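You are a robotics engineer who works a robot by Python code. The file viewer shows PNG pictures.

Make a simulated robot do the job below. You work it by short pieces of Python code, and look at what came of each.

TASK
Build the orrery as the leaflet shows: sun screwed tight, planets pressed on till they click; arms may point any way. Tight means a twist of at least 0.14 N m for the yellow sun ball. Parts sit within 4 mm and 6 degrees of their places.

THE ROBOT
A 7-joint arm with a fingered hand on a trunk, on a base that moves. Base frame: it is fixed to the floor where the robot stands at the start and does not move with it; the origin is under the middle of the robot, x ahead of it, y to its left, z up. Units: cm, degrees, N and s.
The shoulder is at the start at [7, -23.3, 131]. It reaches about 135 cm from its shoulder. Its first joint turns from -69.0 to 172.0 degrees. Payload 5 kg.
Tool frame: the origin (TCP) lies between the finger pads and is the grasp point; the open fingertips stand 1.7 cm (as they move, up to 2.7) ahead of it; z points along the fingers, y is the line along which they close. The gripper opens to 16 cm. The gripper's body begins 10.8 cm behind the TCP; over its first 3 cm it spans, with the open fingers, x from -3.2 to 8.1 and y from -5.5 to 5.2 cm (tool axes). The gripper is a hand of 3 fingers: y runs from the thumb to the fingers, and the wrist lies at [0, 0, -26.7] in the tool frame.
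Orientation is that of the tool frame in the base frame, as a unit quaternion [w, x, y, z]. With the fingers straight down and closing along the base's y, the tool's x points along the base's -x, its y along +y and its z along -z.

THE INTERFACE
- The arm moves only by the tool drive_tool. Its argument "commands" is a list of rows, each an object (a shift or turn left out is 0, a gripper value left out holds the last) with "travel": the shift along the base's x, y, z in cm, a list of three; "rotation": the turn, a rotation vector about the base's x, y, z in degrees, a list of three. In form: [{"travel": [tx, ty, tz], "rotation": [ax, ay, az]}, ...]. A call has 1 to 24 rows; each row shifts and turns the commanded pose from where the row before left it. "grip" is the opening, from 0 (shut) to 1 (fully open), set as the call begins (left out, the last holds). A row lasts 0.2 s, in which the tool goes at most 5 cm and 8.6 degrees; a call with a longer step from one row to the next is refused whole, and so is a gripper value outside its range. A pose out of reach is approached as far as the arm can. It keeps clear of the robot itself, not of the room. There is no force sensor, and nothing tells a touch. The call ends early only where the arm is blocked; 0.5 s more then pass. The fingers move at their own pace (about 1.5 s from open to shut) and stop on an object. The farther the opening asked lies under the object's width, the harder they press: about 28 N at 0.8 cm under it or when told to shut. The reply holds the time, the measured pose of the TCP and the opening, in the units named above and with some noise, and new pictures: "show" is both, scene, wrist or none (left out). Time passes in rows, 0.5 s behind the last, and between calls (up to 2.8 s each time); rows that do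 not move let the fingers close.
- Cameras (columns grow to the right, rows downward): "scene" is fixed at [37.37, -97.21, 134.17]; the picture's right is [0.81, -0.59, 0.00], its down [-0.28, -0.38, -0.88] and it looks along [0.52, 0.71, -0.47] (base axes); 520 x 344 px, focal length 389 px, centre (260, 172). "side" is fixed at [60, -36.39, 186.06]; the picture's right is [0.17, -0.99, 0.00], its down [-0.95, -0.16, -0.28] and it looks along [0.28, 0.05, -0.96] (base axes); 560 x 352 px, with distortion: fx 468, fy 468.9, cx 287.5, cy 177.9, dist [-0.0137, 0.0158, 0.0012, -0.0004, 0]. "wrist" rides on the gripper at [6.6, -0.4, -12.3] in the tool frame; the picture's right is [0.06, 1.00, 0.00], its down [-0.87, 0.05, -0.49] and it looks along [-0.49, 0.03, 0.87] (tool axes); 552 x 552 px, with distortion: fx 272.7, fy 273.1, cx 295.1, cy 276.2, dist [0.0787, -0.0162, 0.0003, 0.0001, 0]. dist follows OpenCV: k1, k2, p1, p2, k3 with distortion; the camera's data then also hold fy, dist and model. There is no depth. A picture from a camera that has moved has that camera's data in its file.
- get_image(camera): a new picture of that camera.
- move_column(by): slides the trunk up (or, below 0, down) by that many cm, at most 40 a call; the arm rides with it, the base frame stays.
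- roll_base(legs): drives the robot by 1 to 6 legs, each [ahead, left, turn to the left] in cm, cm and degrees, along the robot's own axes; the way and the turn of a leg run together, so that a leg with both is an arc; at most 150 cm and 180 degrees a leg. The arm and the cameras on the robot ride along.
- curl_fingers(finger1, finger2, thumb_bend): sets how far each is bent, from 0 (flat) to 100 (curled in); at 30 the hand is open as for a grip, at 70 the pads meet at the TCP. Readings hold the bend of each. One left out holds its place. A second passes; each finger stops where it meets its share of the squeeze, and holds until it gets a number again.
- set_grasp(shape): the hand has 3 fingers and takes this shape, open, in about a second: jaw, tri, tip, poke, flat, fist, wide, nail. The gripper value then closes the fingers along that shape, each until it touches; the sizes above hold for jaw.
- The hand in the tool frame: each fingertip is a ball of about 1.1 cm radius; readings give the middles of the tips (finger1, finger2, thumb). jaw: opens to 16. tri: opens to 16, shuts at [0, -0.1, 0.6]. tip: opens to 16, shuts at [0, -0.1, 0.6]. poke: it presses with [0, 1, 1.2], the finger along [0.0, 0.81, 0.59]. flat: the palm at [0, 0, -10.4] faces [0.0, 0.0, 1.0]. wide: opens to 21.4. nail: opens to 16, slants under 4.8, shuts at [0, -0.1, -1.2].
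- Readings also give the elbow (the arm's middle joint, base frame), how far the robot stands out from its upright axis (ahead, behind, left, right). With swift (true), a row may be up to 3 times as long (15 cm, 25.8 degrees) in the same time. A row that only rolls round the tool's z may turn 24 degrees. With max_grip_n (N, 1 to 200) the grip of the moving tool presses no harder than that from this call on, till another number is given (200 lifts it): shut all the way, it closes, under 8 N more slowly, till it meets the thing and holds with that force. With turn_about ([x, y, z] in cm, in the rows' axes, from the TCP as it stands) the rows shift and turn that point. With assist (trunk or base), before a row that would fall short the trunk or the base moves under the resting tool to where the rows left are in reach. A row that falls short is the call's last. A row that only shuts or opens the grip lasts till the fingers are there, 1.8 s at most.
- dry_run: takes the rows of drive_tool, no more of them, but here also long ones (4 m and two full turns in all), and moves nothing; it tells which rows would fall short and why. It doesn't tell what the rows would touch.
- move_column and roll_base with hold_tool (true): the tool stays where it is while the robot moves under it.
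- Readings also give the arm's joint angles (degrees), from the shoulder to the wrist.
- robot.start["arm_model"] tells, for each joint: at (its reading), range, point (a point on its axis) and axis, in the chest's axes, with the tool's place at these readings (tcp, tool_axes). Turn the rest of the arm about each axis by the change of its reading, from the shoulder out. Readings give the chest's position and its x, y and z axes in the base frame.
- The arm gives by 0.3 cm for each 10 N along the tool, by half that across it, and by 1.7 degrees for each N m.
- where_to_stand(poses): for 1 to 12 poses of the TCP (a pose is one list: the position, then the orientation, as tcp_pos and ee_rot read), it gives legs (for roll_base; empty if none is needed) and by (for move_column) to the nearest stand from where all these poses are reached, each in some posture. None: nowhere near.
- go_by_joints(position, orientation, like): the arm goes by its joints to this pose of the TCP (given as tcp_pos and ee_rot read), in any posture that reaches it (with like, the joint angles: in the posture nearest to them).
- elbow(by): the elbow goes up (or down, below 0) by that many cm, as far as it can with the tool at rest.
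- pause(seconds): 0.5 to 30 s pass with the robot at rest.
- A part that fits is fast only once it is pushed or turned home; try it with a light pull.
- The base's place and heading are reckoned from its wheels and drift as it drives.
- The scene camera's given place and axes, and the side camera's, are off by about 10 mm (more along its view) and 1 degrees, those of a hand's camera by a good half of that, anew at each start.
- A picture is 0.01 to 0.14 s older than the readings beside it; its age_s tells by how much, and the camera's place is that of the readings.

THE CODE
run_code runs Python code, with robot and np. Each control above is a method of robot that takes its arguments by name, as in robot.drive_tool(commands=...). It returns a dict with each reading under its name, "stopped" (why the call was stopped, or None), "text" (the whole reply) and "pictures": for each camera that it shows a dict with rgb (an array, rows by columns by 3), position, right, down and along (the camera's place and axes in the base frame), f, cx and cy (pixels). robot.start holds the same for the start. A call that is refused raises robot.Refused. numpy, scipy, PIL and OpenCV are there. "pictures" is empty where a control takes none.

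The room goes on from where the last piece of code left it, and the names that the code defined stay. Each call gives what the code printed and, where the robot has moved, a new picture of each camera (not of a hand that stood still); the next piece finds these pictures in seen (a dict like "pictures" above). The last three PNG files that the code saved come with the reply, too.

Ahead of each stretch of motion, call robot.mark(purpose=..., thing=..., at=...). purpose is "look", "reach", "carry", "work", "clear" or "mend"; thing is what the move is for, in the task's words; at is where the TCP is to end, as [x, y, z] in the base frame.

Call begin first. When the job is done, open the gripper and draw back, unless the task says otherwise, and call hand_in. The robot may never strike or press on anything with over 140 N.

Request:
begin()

```text
The code runs in /workdir/runs/start0.
t: 0.0
tcp_pos: [68.89, -9.35, 114.21]
ee_rot: [-0.001, 0.0, 1.0, 0.002]
grip_width: 16.0
shape: jaw
bend: [30.0, 30.0, 30.0]
fingertips: [[1.58, 8.98, 0.71], [-1.48, 8.97, 0.73], [-0.04, -9.22, 0.52]]
joint angles: [116.7, 30.8, -101.7, 111.8, -83.7, 21.8, 79.9]
elbow: [52.28, -49.02, 152.92]
trunk travel left (down, up): [-70.0, 24.0]
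robot x, y, heading: [-0.15, -0.13, -0.2]
stands out: [74.3, 28.0, 28.0, 57.8]
chest position: [0.68, -0.42, 130.98]
chest axes: [[1.0, 0.0, -0.0045], [0.0, 1.0, 0.0032], [0.0045, -0.0032, 1.0]]
at 0 s; pictures: scene, wrist, side
```

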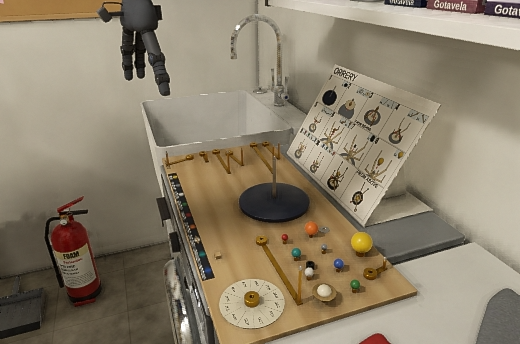

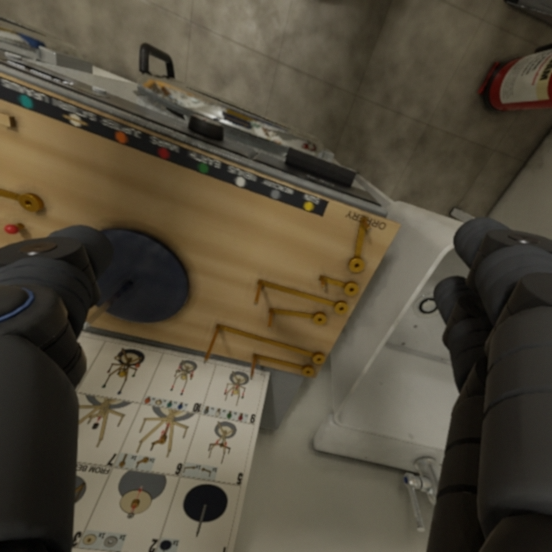

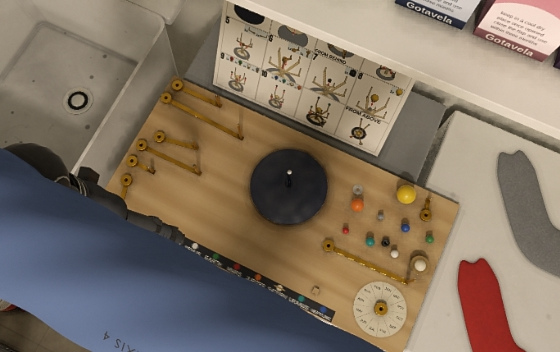

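```python
from PIL import Image
import cv2, json
s=robot.start
print(s.keys())
for k,v in s['pictures'].items():
    print(k,{a:(b if a!='rgb' else b.shape) for a,b in v.items()})
print(s['arm_model'])
def up(rgb,box,sc,name):
    im=Image.fromarray(rgb).crop(box); im=im.resize((int(im.width*sc),int(im.height*sc)),Image.BICUBIC); im.save(name)
P=s['pictures']
up(P['scene']['rgb'],(270,50,460,240),6,'a.png')
up(P['scene']['rgb'],(150,130,430,344),5,'b.png')
up(P['side']['rgb'],(100,0,470,352),4,'c.png')
```

```text
dict_keys(['stopped', 'text', 't', 'tcp_pos', 'ee_rot', 'grip_width', 'shape', 'bend', 'fingertips', 'joint angles', 'elbow', 'trunk travel left (down, up)', 'robot x, y, heading', 'stands out', 'chest position', 'chest axes', 'pictures', 'arm_model'])
scene {'position': array([ 37.37, -97.21, 134.17]), 'right': array([ 0.8106, -0.5856,  0.    ]), 'down': array([-0.2772, -0.3838, -0.8808]), 'along': array([ 0.5158,  0.714 , -0.4735]), 'f': 388.8, 'cx': 260.0, 'cy': 172.0, 'age_s': 0.124, 'rgb': (344, 520, 3)}
wrist {'position': array([ 62.17,  -9.76, 126.44]), 'right': array([-6.260e-02,  9.981e-01, -6.000e-04]), 'down': array([0.8694, 0.0548, 0.491 ]), 'along': array([ 0.49  ,  0.0302, -0.8712]), 'f': 272.7, 'cx': 295.1, 'cy': 276.2, 'fy': 273.1, 'dist': array([ 0.0787, -0.0162,  0.0003,  0.0001,  0.    ]), 'model': 'radial', 'age_s': 0.047, 'rgb': (552, 552, 3)}
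side {'position': array([ 60.  , -36.39, 186.06]), 'right': array([ 0.1676, -0.9859,  0.    ]), 'down': array([-0.9467, -0.1609, -0.2792]), 'along': array([ 0.2752,  0.0468, -0.9602]), 'f': 468.0, 'cx': 287.5, 'cy': 177.9, 'fy': 468.9, 'dist': array([-0.0137,  0.0158,  0.0012, -0.0004,  0.    ]), 'model': 'radial', 'age_s': 0.067, 'rgb': (352, 560, 3)}
{'at': [116.74, 30.76, -101.71, 111.78, -83.74, 21.82, 79.88], 'range': [[-66.0, 170.0], [-23.0, 147.0], [-147.0, 147.0], [2.0, 144.0], [-84.0, 84.0], [-115.0, 115.0], [-172.0, 172.0]], 'point': [[6.41, -14.1, 0.13], [6.4, -22.9, 0.16], [19.31, -31.49, 6.76], [51.43, -48.37, 22.33], [64.02, -7.8, 19.32], [67.54, -8.47, 10.6], [67.59, -8.5, 5.1]], 'axis': [[0.0, -1.0, 0.0032], [0.454, -0.0029, -0.891], [0.7657, -0.5101, 0.3918], [-0.3521, 0.1774, 0.919], [0.9108, -0.1615, 0.3801], [0.1762, 0.9844, -0.0039], [0.0083, -0.0054, -1.0]], 'slides': [False, False, False, False, False, False, False], 'tcp': [67.76, -8.61, -16.07], 'tool_axes': [[-1.0, 0.0004, -0.0083], [0.0005, 1.0, -0.0054], [0.0083, -0.0054, -1.0]]}
at 0 s; pictures: a.png, b.png, c.png
```

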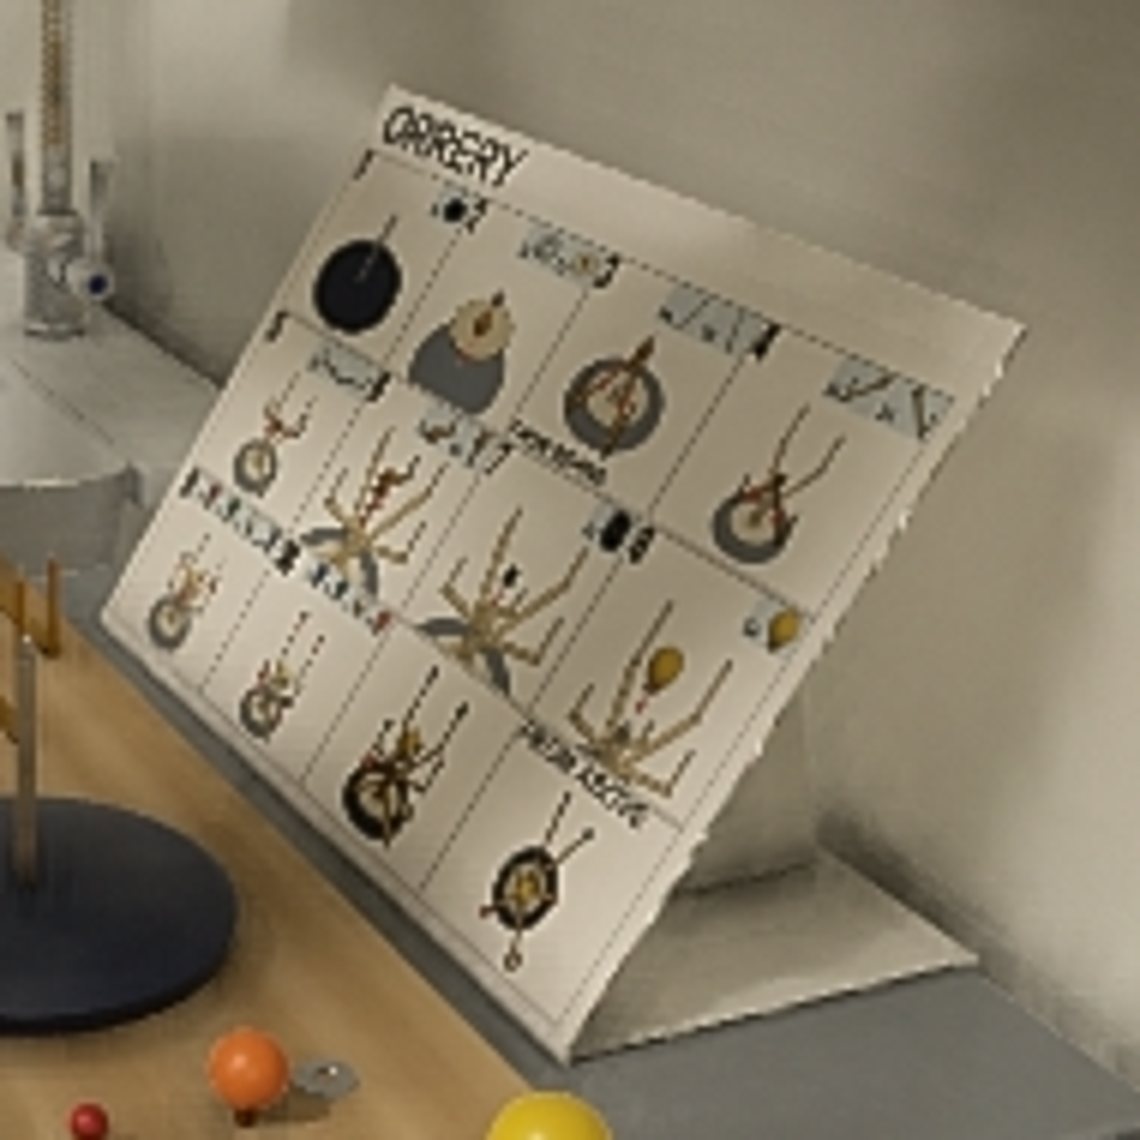

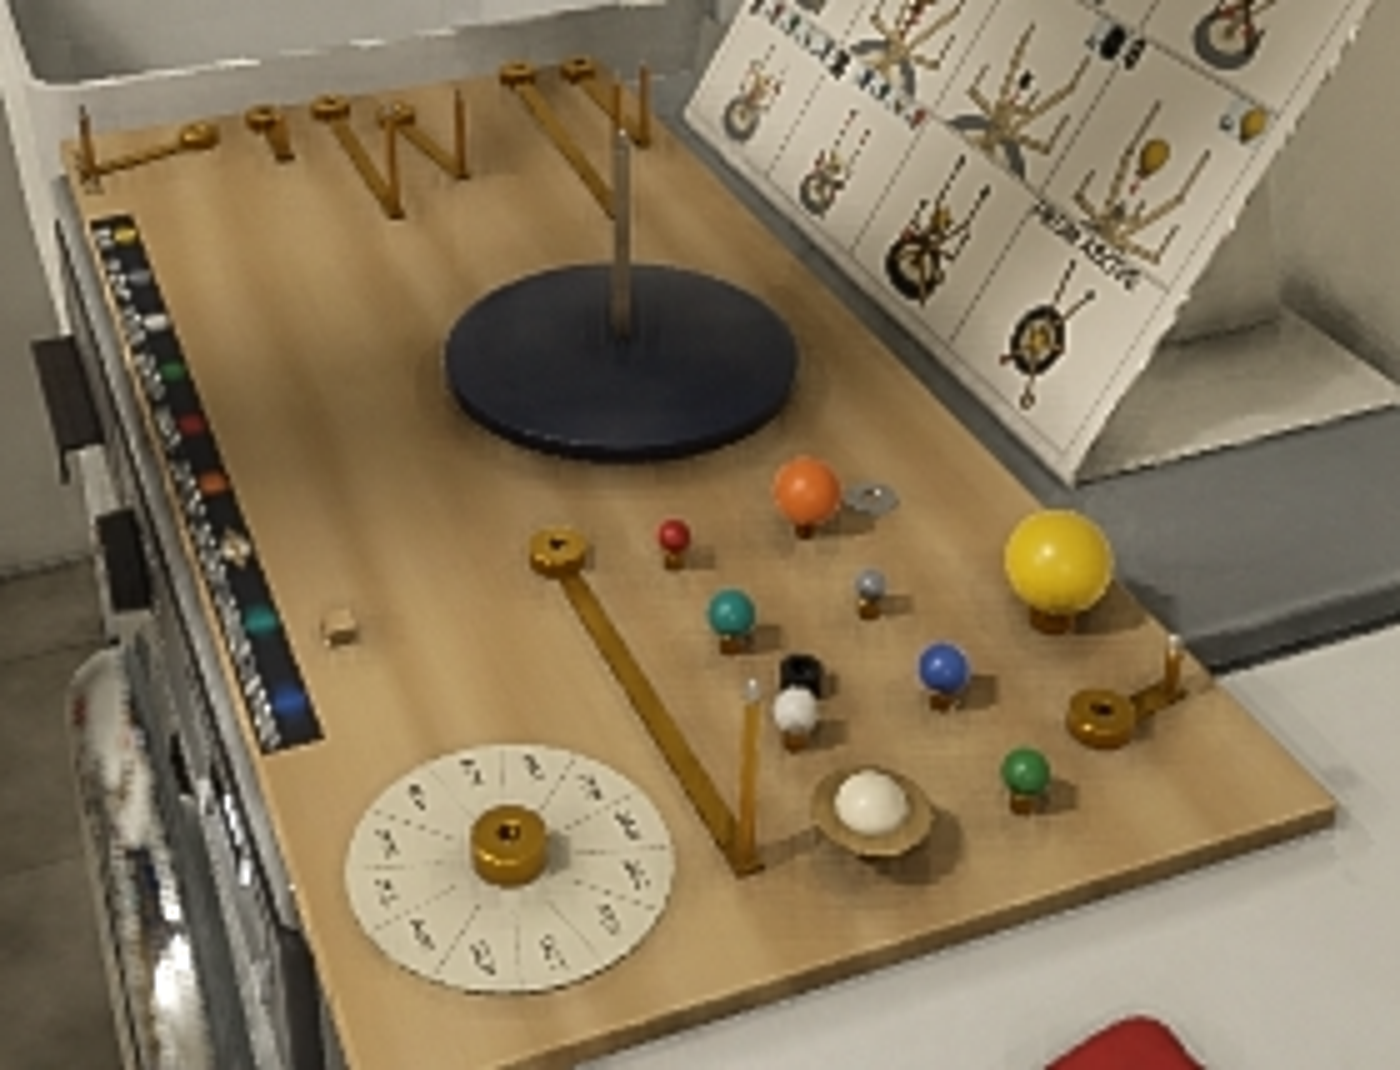

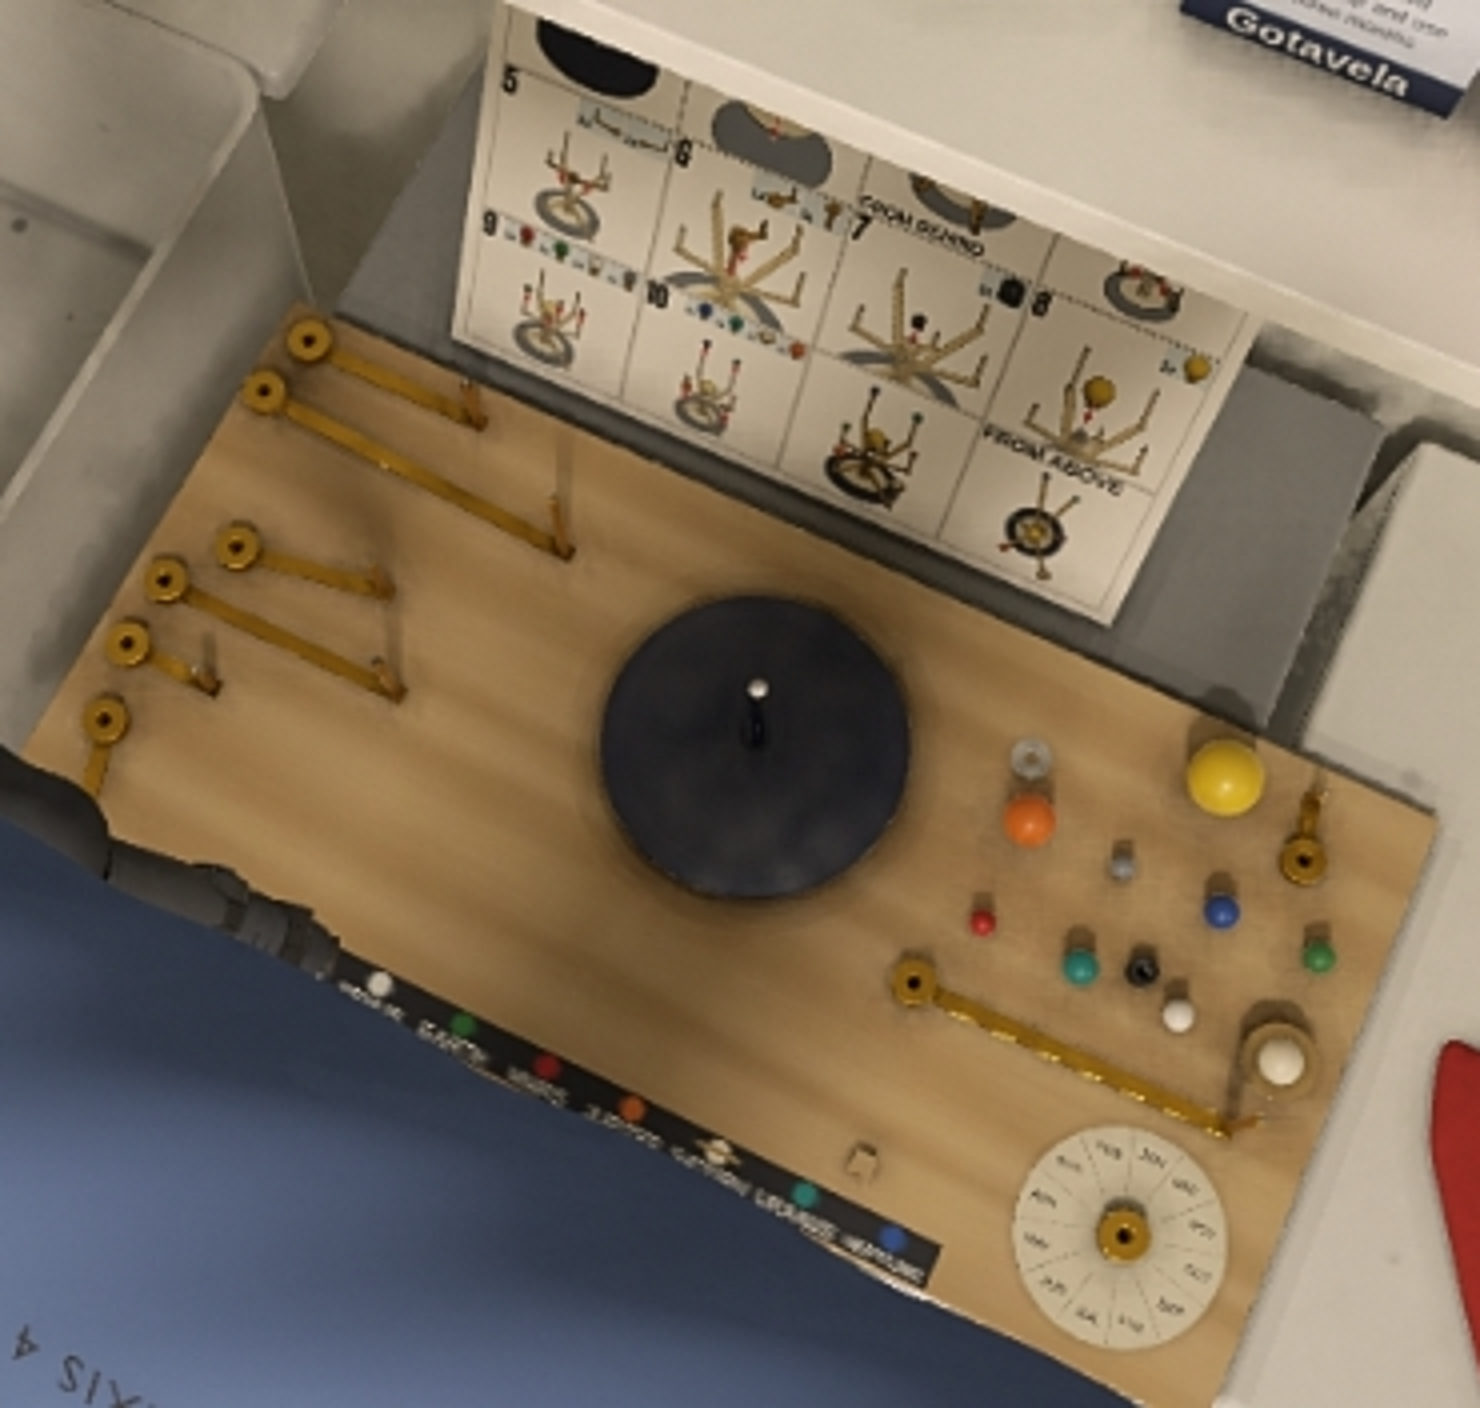

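```python
def avg(cam,n=8):
    ims=[];p=None
    for i in range(n):
        r=robot.get_image(camera=cam)
        p=r['pictures'][cam]; ims.append(p['rgb'].astype(np.float32))
    q=dict(p); q['rgb']=np.clip(np.mean(ims,0)+.5,0,255).astype(np.uint8); q['f32']=np.mean(ims,0); q['r']={k:v for k,v in r.items() if k not in('pictures',)}
    return q
import time
t0=time.time()
S0={c:avg(c,10) for c in ('scene','side','wrist')}
print(time.time()-t0, S0['wrist']['r']['text'])
def up(rgb,box,sc,name,rot=0):
    im=Image.fromarray(rgb).crop(box); im=im.resize((int(im.width*sc),int(im.height*sc)),Image.LANCZOS)
    if rot: im=im.rotate(rot,expand=True)
    im.save(name)
up(S0['wrist']['rgb'],(60,320,290,552),6,'a.png',180)
up(S0['wrist']['rgb'],(0,40,420,390),3.5,'b.png',180)
up(S0['side']['rgb'],(205,0,420,160),7,'c.png')
```

```text
11.201697826385498 taken
at 0 s; pictures: a.png, b.png, c.png
```

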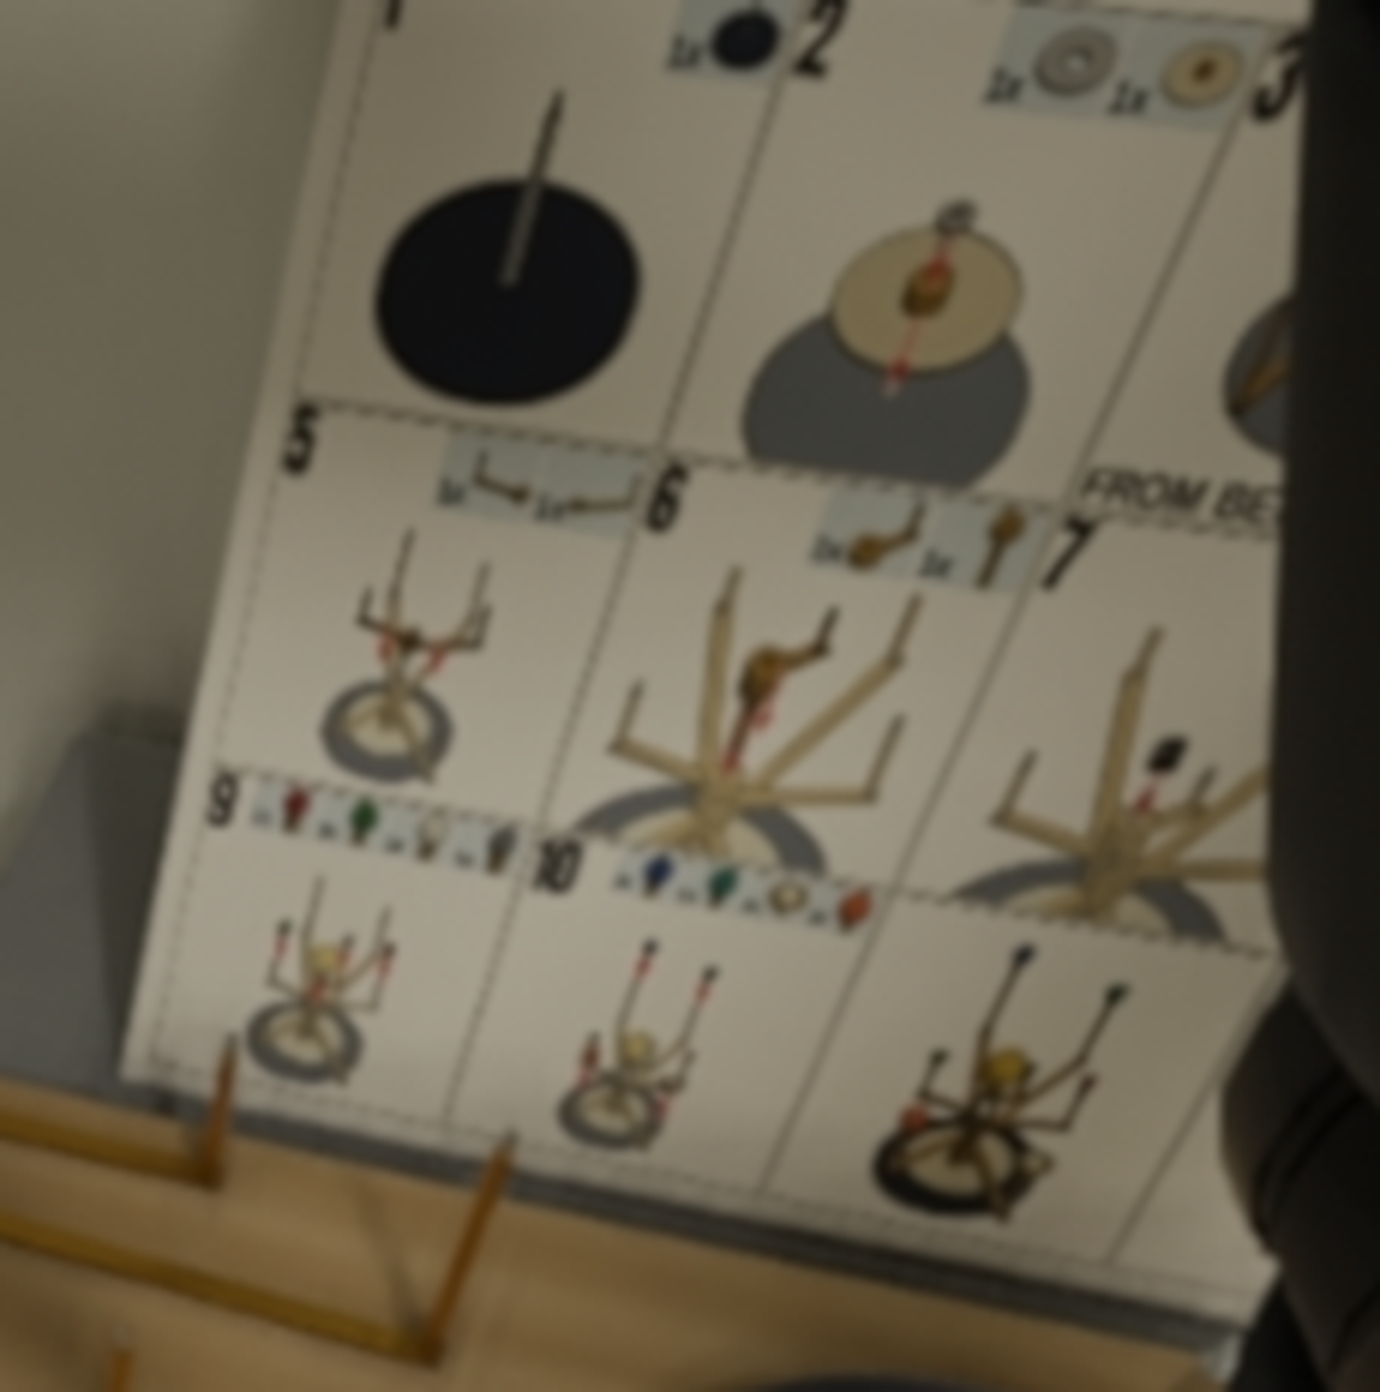

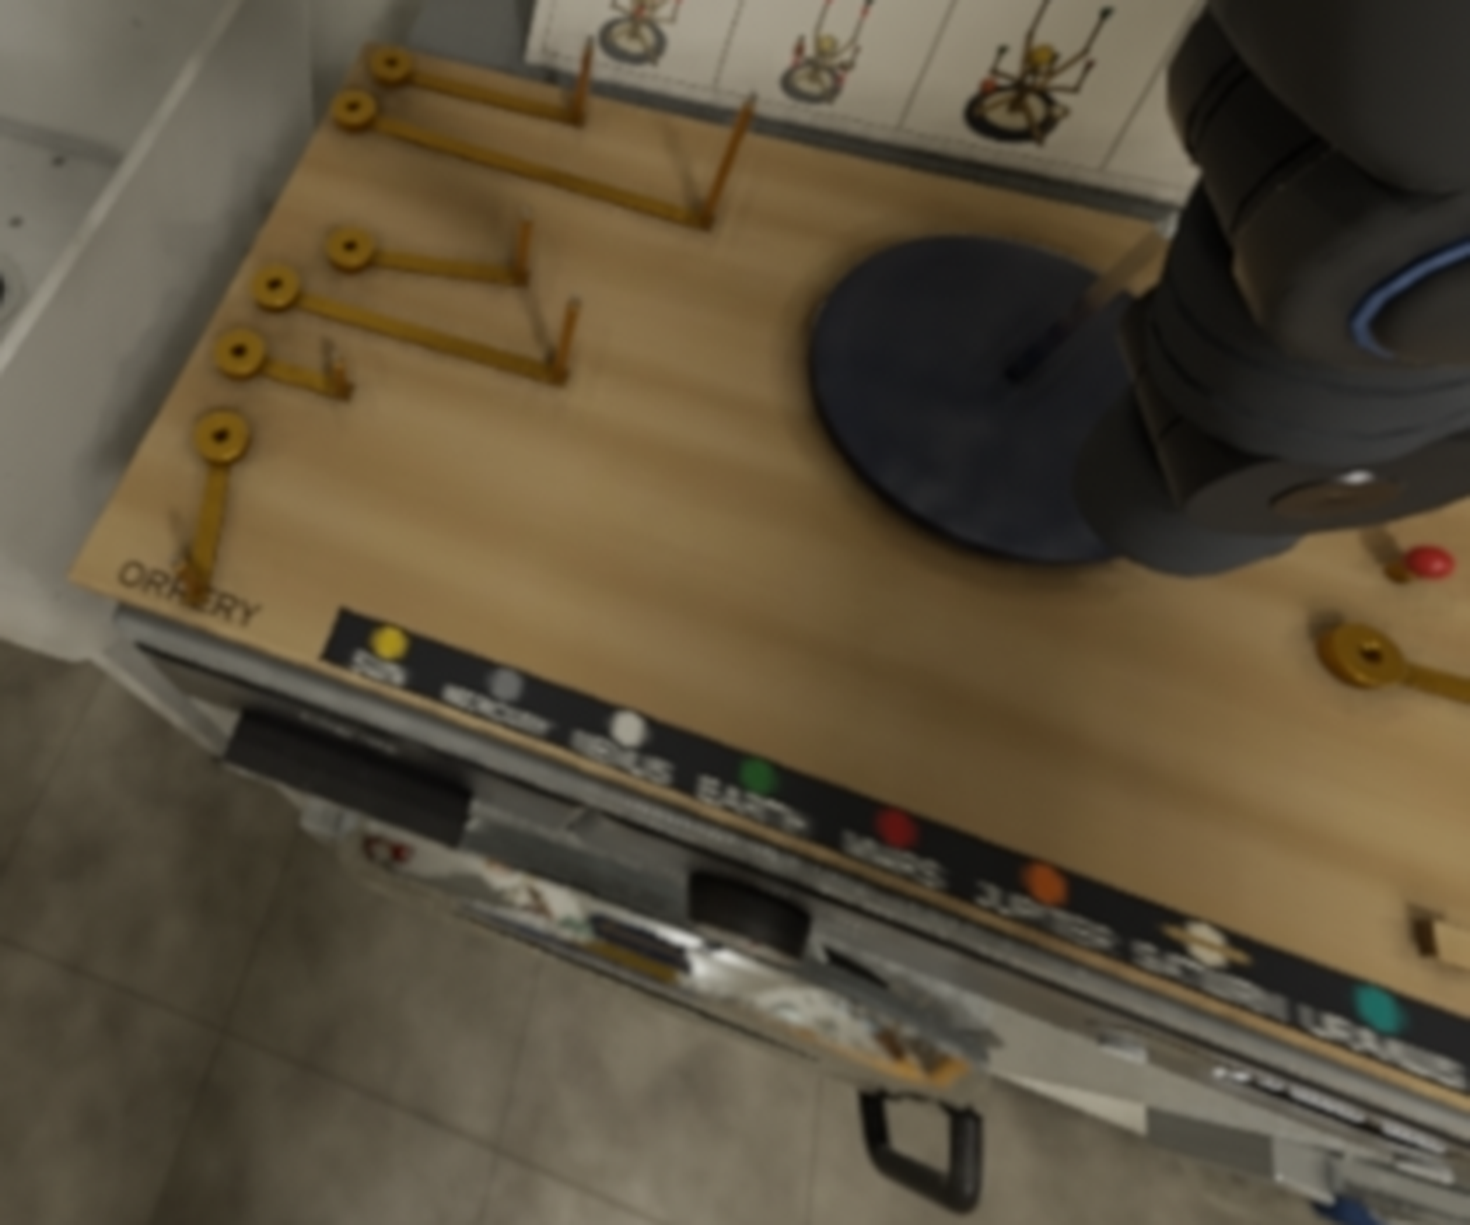

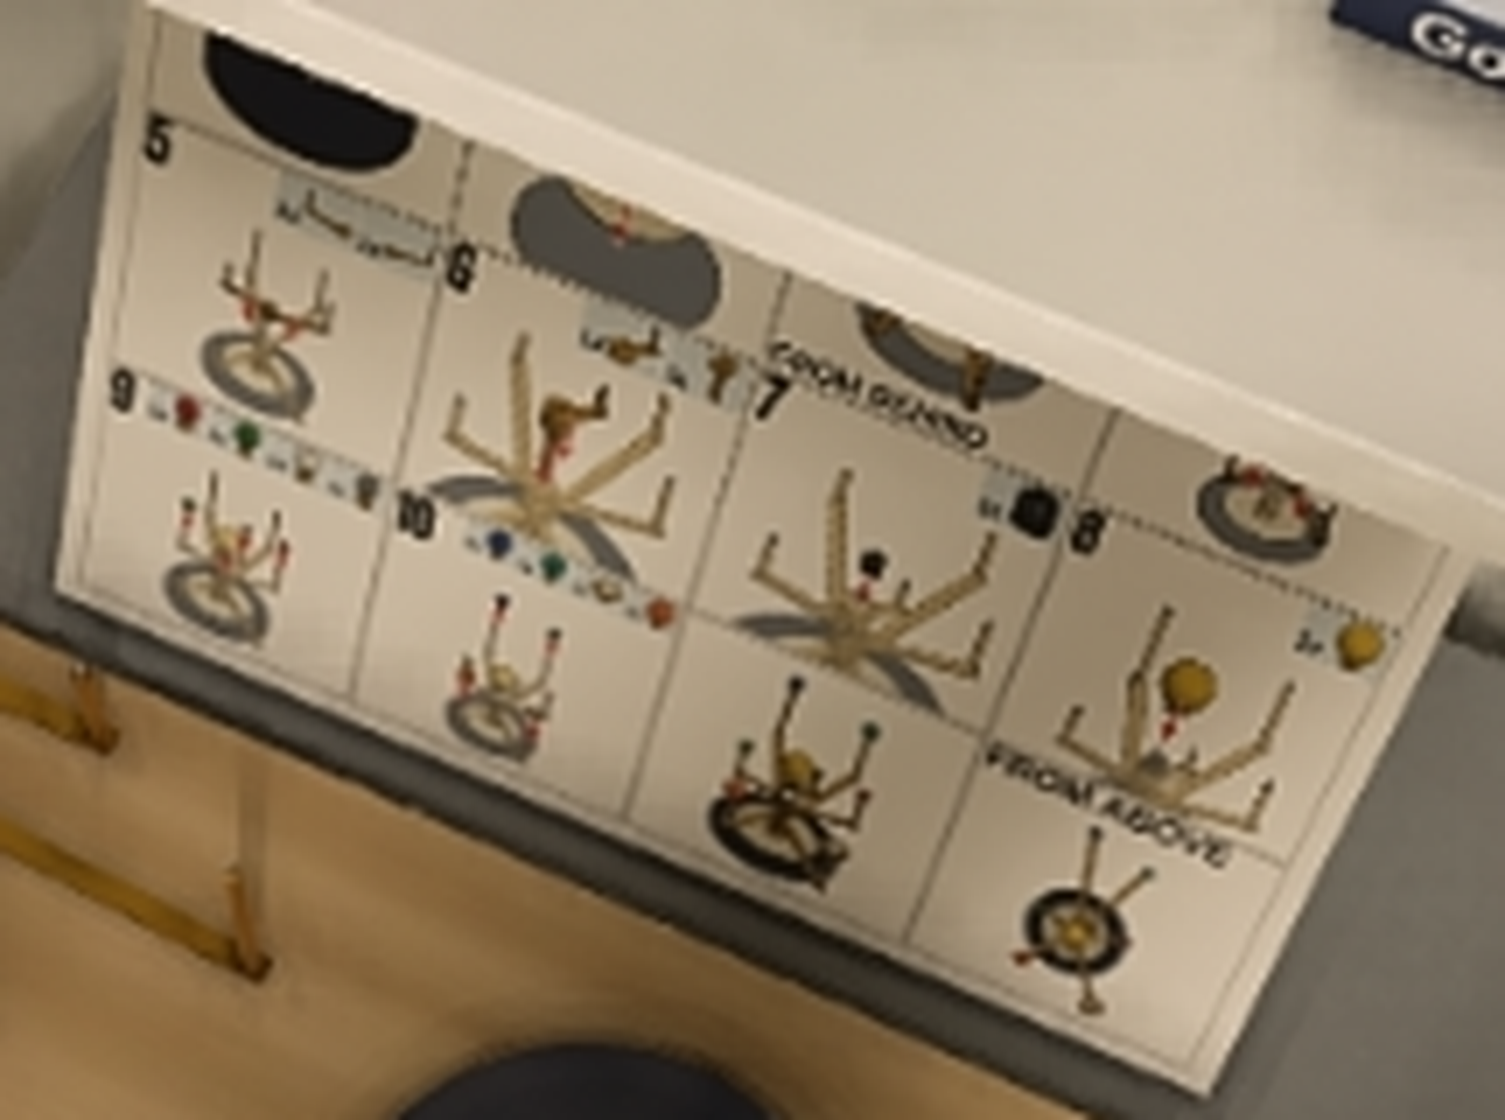

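```python
from scipy.spatial.transform import Rotation as Rot
from scipy.optimize import least_squares
np.set_printoptions(precision=2,suppress=True,linewidth=160)
def camR(p):
    M=np.array([p['right'],p['down'],p['along']],float)
    U,_,Vt=np.linalg.svd(M); return U@Vt
def KD(p):
    K=np.array([[p['f'],0,p['cx']],[0,p.get('fy',p['f']),p['cy']],[0,0,1.]])
    D=np.array(p.get('dist',np.zeros(5)),float); return K,D
def proj(p,X):
    X=np.atleast_2d(np.array(X,float)); c=(X-p['position'])@camR(p).T
    K,D=KD(p); x=c[:,0]/c[:,2]; y=c[:,1]/c[:,2]; r2=x*x+y*y
    k=1+D[0]*r2+D[1]*r2*r2+D[4]*r2**3
    xd=x*k+2*D[2]*x*y+D[3]*(r2+2*x*x); yd=y*k+D[2]*(r2+2*y*y)+2*D[3]*x*y
    return np.stack([K[0,0]*xd+K[0,2],K[1,1]*yd+K[1,2]],1)
def ray(p,uv):
    K,D=KD(p)
    n=cv2.undistortPointsIter(np.array(uv,float).reshape(-1,1,2),K,D,None,None,(3,50,1e-9)).reshape(-1,2)
    d=np.c_[n,np.ones(len(n))]@camR(p); return d/np.linalg.norm(d,axis=1,keepdims=True)
def onz(p,uv,z):
    d=ray(p,uv); t=(z-p['position'][2])/d[:,2]; return p['position']+d*t[:,None]
def tri(obs):
    A=np.zeros((3,3));b=np.zeros(3)
    for p,uv in obs:
        d=ray(p,uv)[0];M=np.eye(3)-np.outer(d,d);A+=M;b+=M@p['position']
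    X=np.linalg.solve(A,b)
    return X,[float(np.round(np.linalg.norm(proj(p,X)[0]-np.array(uv)),1)) for p,uv in obs]
sc=lambda u,v:(150+u/5,130+v/5); sd=lambda u,v:(100+u/4,v/4); wr=lambda u,v:(420-u/3.5,390-v/3.5)
PT={'post':[sc(622,133),sd(758,688),None],
'dial':[sc(508,832),sd(1124,1236),None],
'sun':[sc(1058,562),sd(1226,778),None],
'jup':[sc(807,490),sd(1030,820),None],
'mars':[sc(674,536),sd(983,922),wr(1428,562)],
'ura':[sc(732,612),sd(1080,967),None],
'mer':[sc(870,584),sd(1122,868),None],
'nep':[sc(944,668),sd(1221,912),None],
'ven':[sc(796,709),sd(1178,1016),None],
'ear':[sc(1026,771),sd(1319,957),None],
'sat':[sc(871,802),sd(1280,1063),None],
'collar':[sc(801,665),sd(1142,971),None],
'washer':[sc(872,497),sd(1030,760),None],
'hA':[sc(558,544),sd(913,983),wr(1370,655)],
'hB':[sc(1103,709),sd(1304,861),None],
'hC':[sc(578,66),sd(309,341),wr(391,63)],
'hD':[sc(518,70),sd(264,391),wr(353,107)],
'hE':[sc(397,110),sd(237,548),wr(350,246)],
'hF':[sc(330,104),sd(165,580),wr(276,286)],
'hG':[sc(263,115),sd(127,644),wr(239,352)],
'hH':[sc(198,130),sd(104,720),wr(221,436)],
'cube':[sc(339,622),sd(862,1162),None],
'cornerBR':[sc(1334,805),sd(1436,820),None],
'cornerBL':[None,sd(300,305),wr(367,43)],
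'cornerFL':[sc(62,142),None,wr(70,578)],
}
cams=[S0['scene'],S0['side'],S0['wrist']]
for k,v in PT.items():
    print(k,*tri([(c,u) for c,u in zip(cams,v) if u is not None]))
up(S0['scene']['rgb'],(310,80,445,180),10,'a.png')
up(S0['scene']['rgb'],(155,135,295,185),10,'b.png')
up(S0['side']['rgb'],(110,65,260,215),9,'c.png')
```

```text
post [ 88.03 -32.27  93.95] [1.5, 1.7]
dial [ 64.77 -56.02  82.85] [2.6, 2.1]
sun [ 90.06 -58.58  84.57] [1.8, 1.6]
jup [ 86.09 -48.14  83.6 ] [1.7, 1.6]
mars [ 78.96 -47.9   86.07] [7.0, 9.5, 16.8]
ura [ 78.5  -51.98  83.18] [2.1, 1.9]
mer [ 84.45 -53.7   82.89] [2.1, 1.9]
nep [ 82.82 -59.36  83.32] [2.3, 2.0]
ven [ 76.76 -57.62  83.21] [2.5, 2.1]
ear [ 81.21 -64.94  83.36] [2.5, 2.0]
sat [ 75.08 -63.19  84.02] [3.0, 2.4]
collar [ 78.97 -55.5   82.69] [2.4, 2.1]
washer [ 90.26 -48.    81.31] [2.0, 1.9]
hA [ 75.23 -44.81  85.36] [6.8, 10.0, 16.8]
hB [ 86.68 -63.91  82.55] [2.6, 2.2]
hC [108.43  -2.67  83.2 ] [4.9, 6.9, 9.7]
hD [104.95  -0.64  82.92] [4.5, 7.0, 9.4]
hE [94.95 -1.44 82.69] [3.5, 7.3, 8.9]
hF [92.44  2.53 82.12] [3.1, 7.0, 8.7]
hG [88.34  3.97 81.74] [2.5, 6.7, 8.5]
hH [83.61  4.12 81.68] [1.6, 6.7, 7.8]
cube [ 66.28 -41.74  81.71] [2.2, 2.0]
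cornerBR [ 90.58 -71.48  81.51] [2.7, 2.1]
cornerBL [107.89  -2.2   87.64] [3.1, 3.5]
cornerFL [76.73  9.42 80.2 ] [0.3, 0.6]
at 0 s; pictures: a.png, b.png, c.png
```

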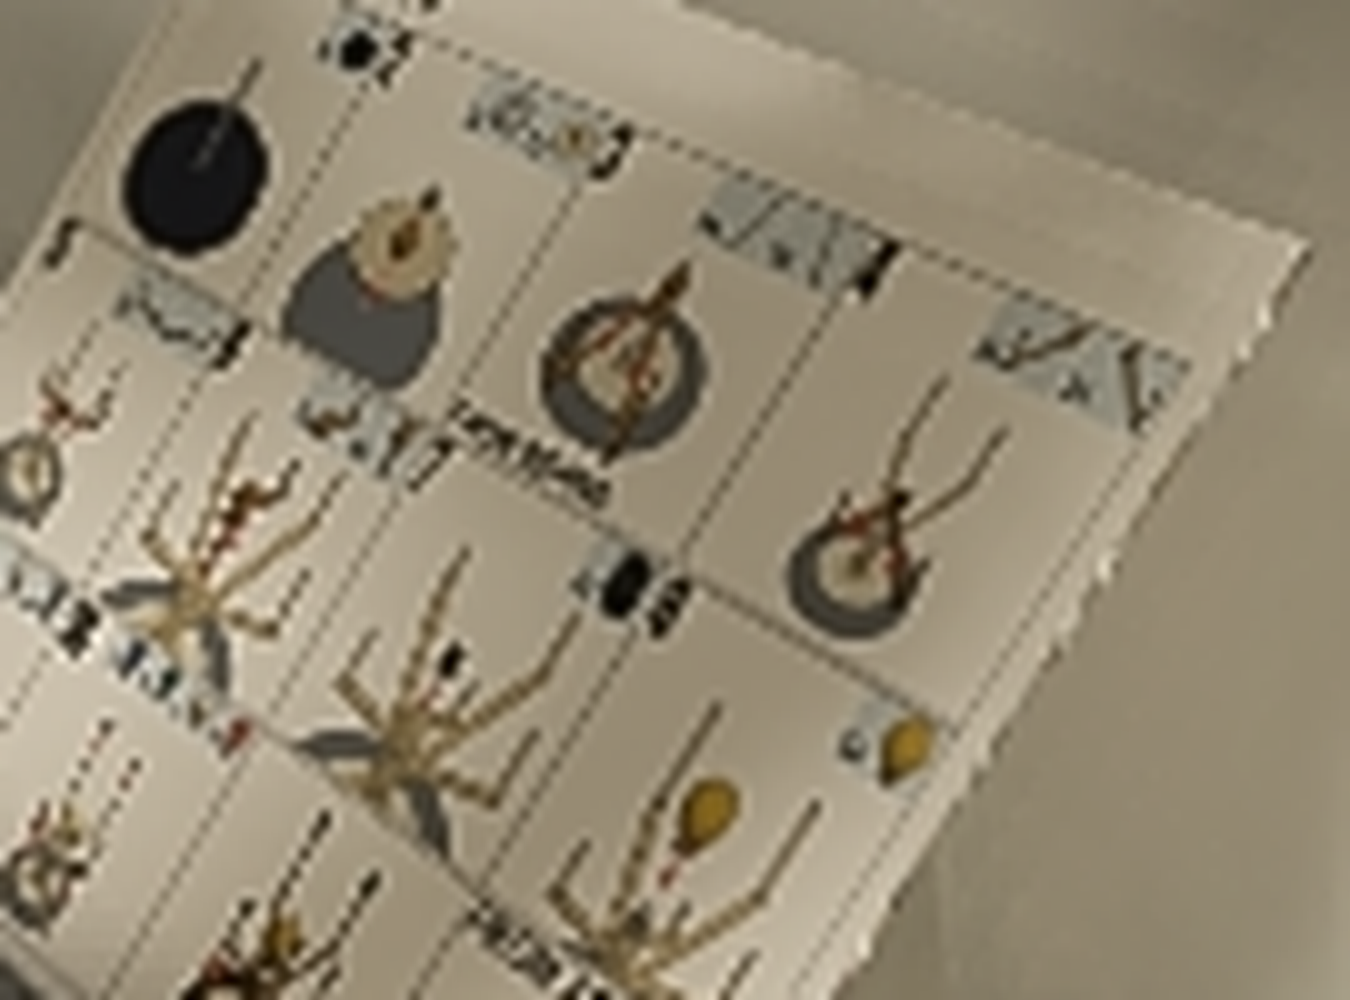

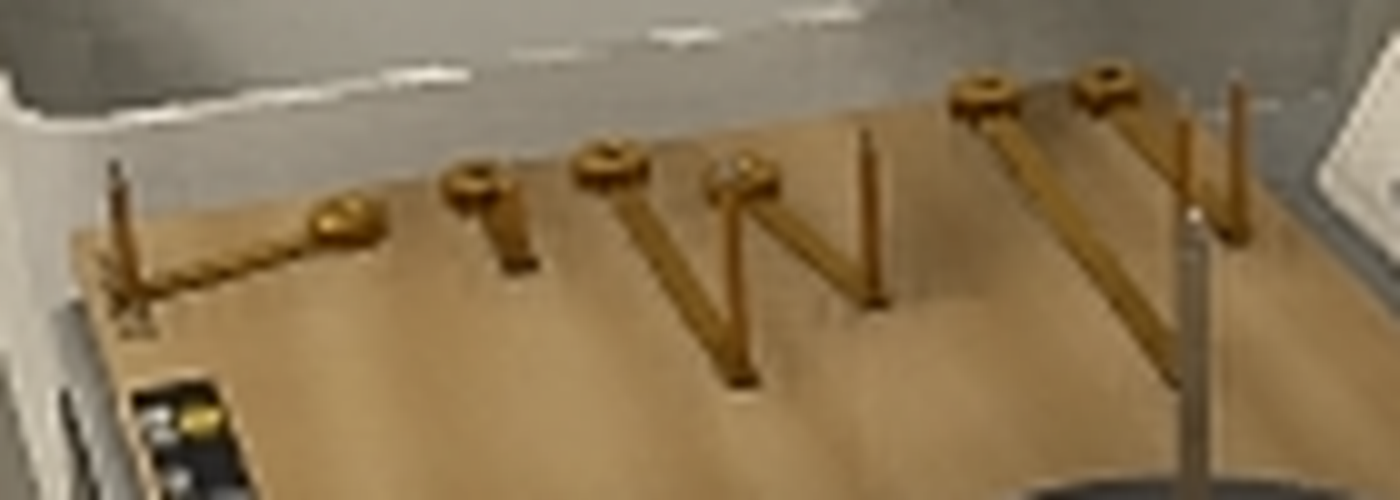

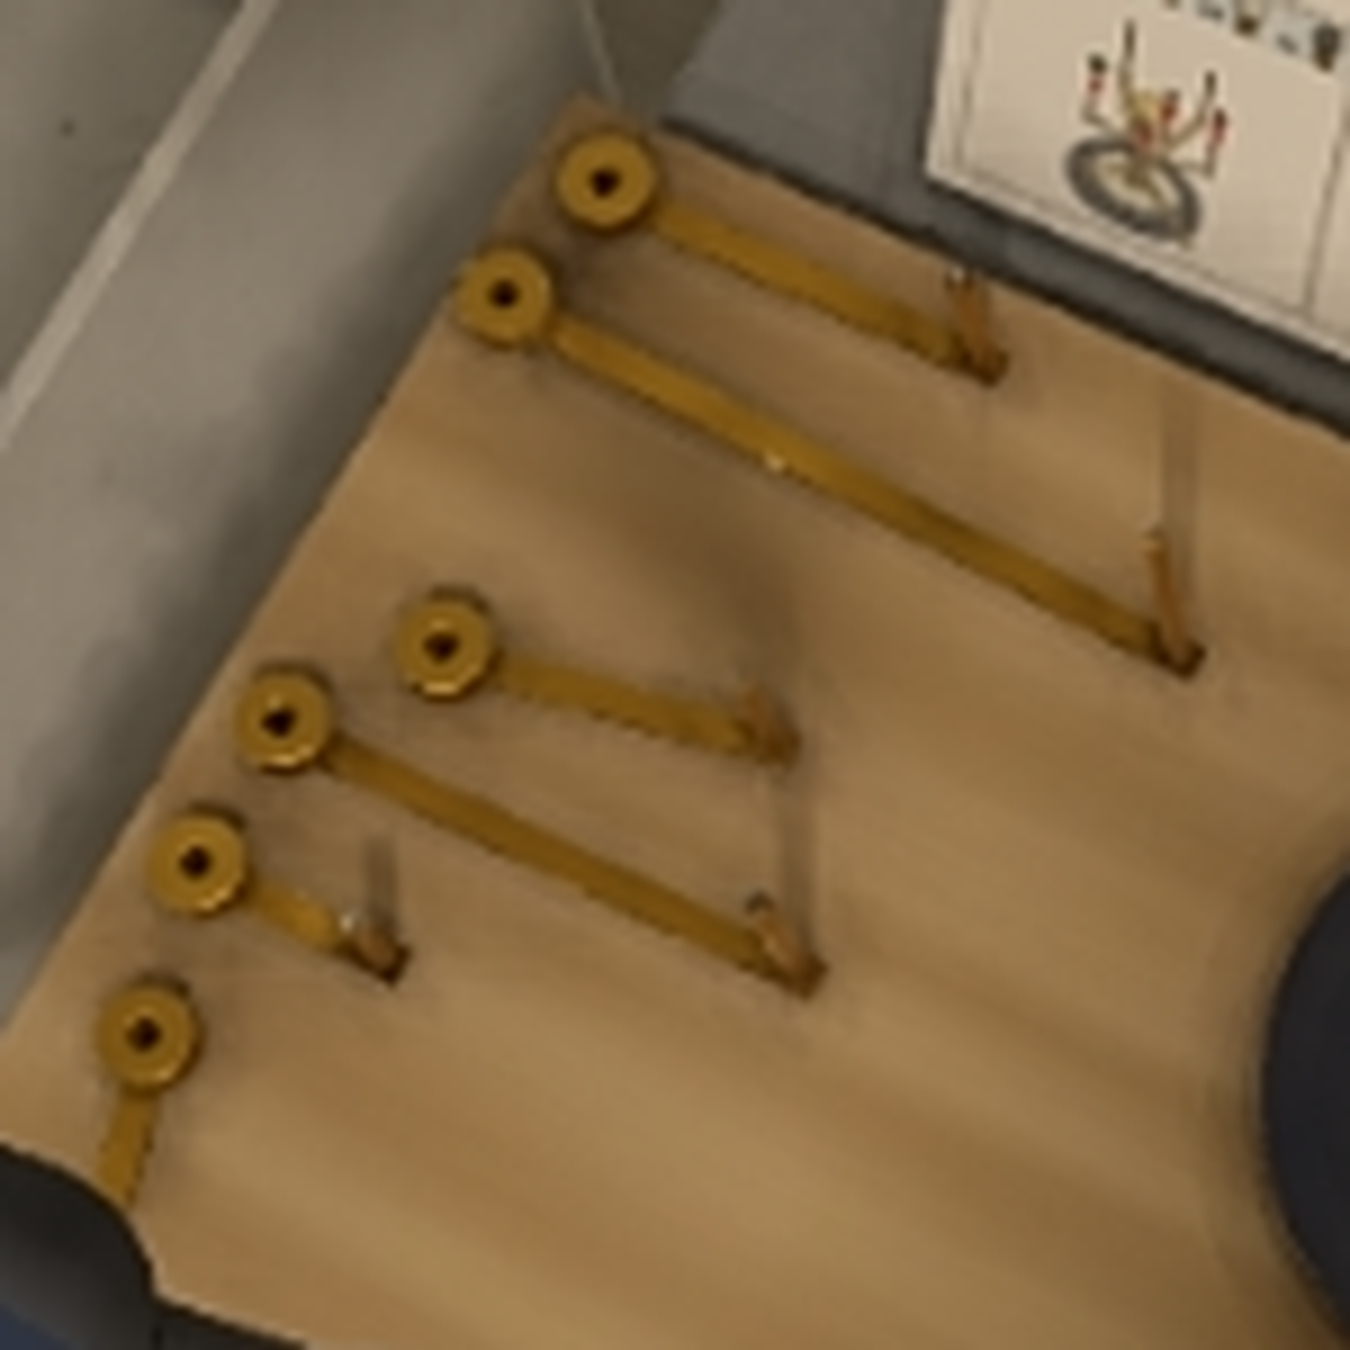

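```python
def adj(p,x):
    q=dict(p); R=Rot.from_rotvec(np.radians(x[3:6])).as_matrix()
    q['position']=p['position']+x[:3]
    M=camR(p)@R.T
    q['right'],q['down'],q['along']=M
    return q
PT2={k:v for k,v in PT.items() if k not in('cornerBL',)}
names=list(PT2)
hubs=['hA','hB','hC','hD','hE','hF','hG','hH']
X0=np.array([tri([(c,u) for c,u in zip(cams,PT2[k]) if u is not None])[0] for k in names])
def res(x):
    cs=[adj(c,x[6*i:6*i+6]) for i,c in enumerate(cams)]
    X=x[19:].reshape(-1,3); r=[]
    for j,k in enumerate(names):
        for c,u in zip(cs,PT2[k]):
            if u is not None: r+=list((proj(c,X[j])[0]-(np.array(u)-.5))/.4)
        if k in hubs: r.append((X[j,2]-x[18])/.05)
    for i,sg in enumerate([1,1,.55]):
        r+=list(x[6*i:6*i+3]/(sg*.8))+list(x[6*i+3:6*i+6]/(sg*.7))
    return np.array(r)
o=least_squares(res,np.r_[np.zeros(18),82,X0.ravel()])
print(o.cost,o.x[:18].reshape(3,6),o.x[18])
C0=[adj(c,o.x[6*i:6*i+6]) for i,c in enumerate(cams)]
W0={k:o.x[19:].reshape(-1,3)[j] for j,k in enumerate(names)}
for k in names: print(k,W0[k])
zb=o.x[18]-.9
ends={'hA':sd(1230,1130),'hB':sd(1313,803),'hC':sd(480,422),'hD':sd(566,551),'hE':sd(386,590),'hF':sd(397,690),'hG':sd(212,686)}
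for k,u in ends.items():
    e=onz(C0[1],np.array(u)-.5,zb+.3)[0]; d=e-W0[k]; print(k,e,np.hypot(*d[:2]),np.degrees(np.arctan2(d[1],d[0])))
e=onz(C0[2],np.array(wr(197,590))-.5,zb+.3)[0]; d=e-W0['hH']; print('hH',e,np.hypot(*d[:2]),np.degrees(np.arctan2(d[1],d[0])))
up(S0['scene']['rgb'],(0,0,520,344),2.8,'a.png')
up(S0['side']['rgb'],(0,0,560,352),2.6,'b.png')
up(S0['wrist']['rgb'],(0,0,552,552),2.5,'c.png',180)
```

```text
10.347816408559916 [[-0.18  0.45  1.49  1.28 -0.41  0.22]
 [ 0.09 -0.87 -0.05 -0.62  0.38  0.26]
 [ 0.03  0.12 -0.44  0.12  0.09 -0.06]] 87.77370541668722
post [ 85.64 -33.95  99.28]
dial [ 63.73 -56.62  88.18]
sun [ 87.81 -58.85  89.82]
jup [ 83.91 -48.97  89.17]
mars [ 78.26 -47.35  88.35]
ura [ 76.76 -52.66  88.63]
mer [ 82.42 -54.26  88.35]
nep [ 80.93 -59.64  88.6 ]
ven [ 75.15 -58.03  88.52]
ear [ 79.44 -64.97  88.5 ]
sat [ 73.61 -63.36  89.13]
collar [ 77.24 -56.01  88.09]
washer [ 87.82 -48.83  87.08]
hA [ 74.57 -44.3   87.77]
hB [ 84.65 -63.95  87.78]
hC [104.99  -4.41  87.78]
hD [101.5   -2.62  87.78]
hE [91.98 -3.45 87.78]
hF [89.36 -0.05 87.77]
hG [85.42  1.11 87.77]
hH [81.02  1.2  87.78]
cube [ 65.08 -43.06  87.45]
cornerBR [ 88.4  -71.14  86.69]
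cornerFL [74.54  6.62 86.74]
hA [ 69.99 -61.63  87.17] 17.9211607303209 -104.82295385349242
hB [ 88.05 -64.29  87.17] 3.4179537784440868 -5.740678660991716
hC [102.03 -15.06  87.17] 11.051410921672558 -105.52185842491006
hD [ 95.18 -21.48  87.17] 19.88317912124172 -108.52778840987419
hE [ 91.16 -12.05  87.17] 8.645071964091525 -95.47708115055214
hF [ 85.6  -13.95  87.17] 14.404901585941973 -105.13535345268988
hG [84.05 -3.9  87.17] 5.191136298699681 -105.32609491911874
hH [74.15  1.11 87.17] 6.871904646507577 -179.26165847988247
at 0 s; pictures: a.png, b.png, c.png
```

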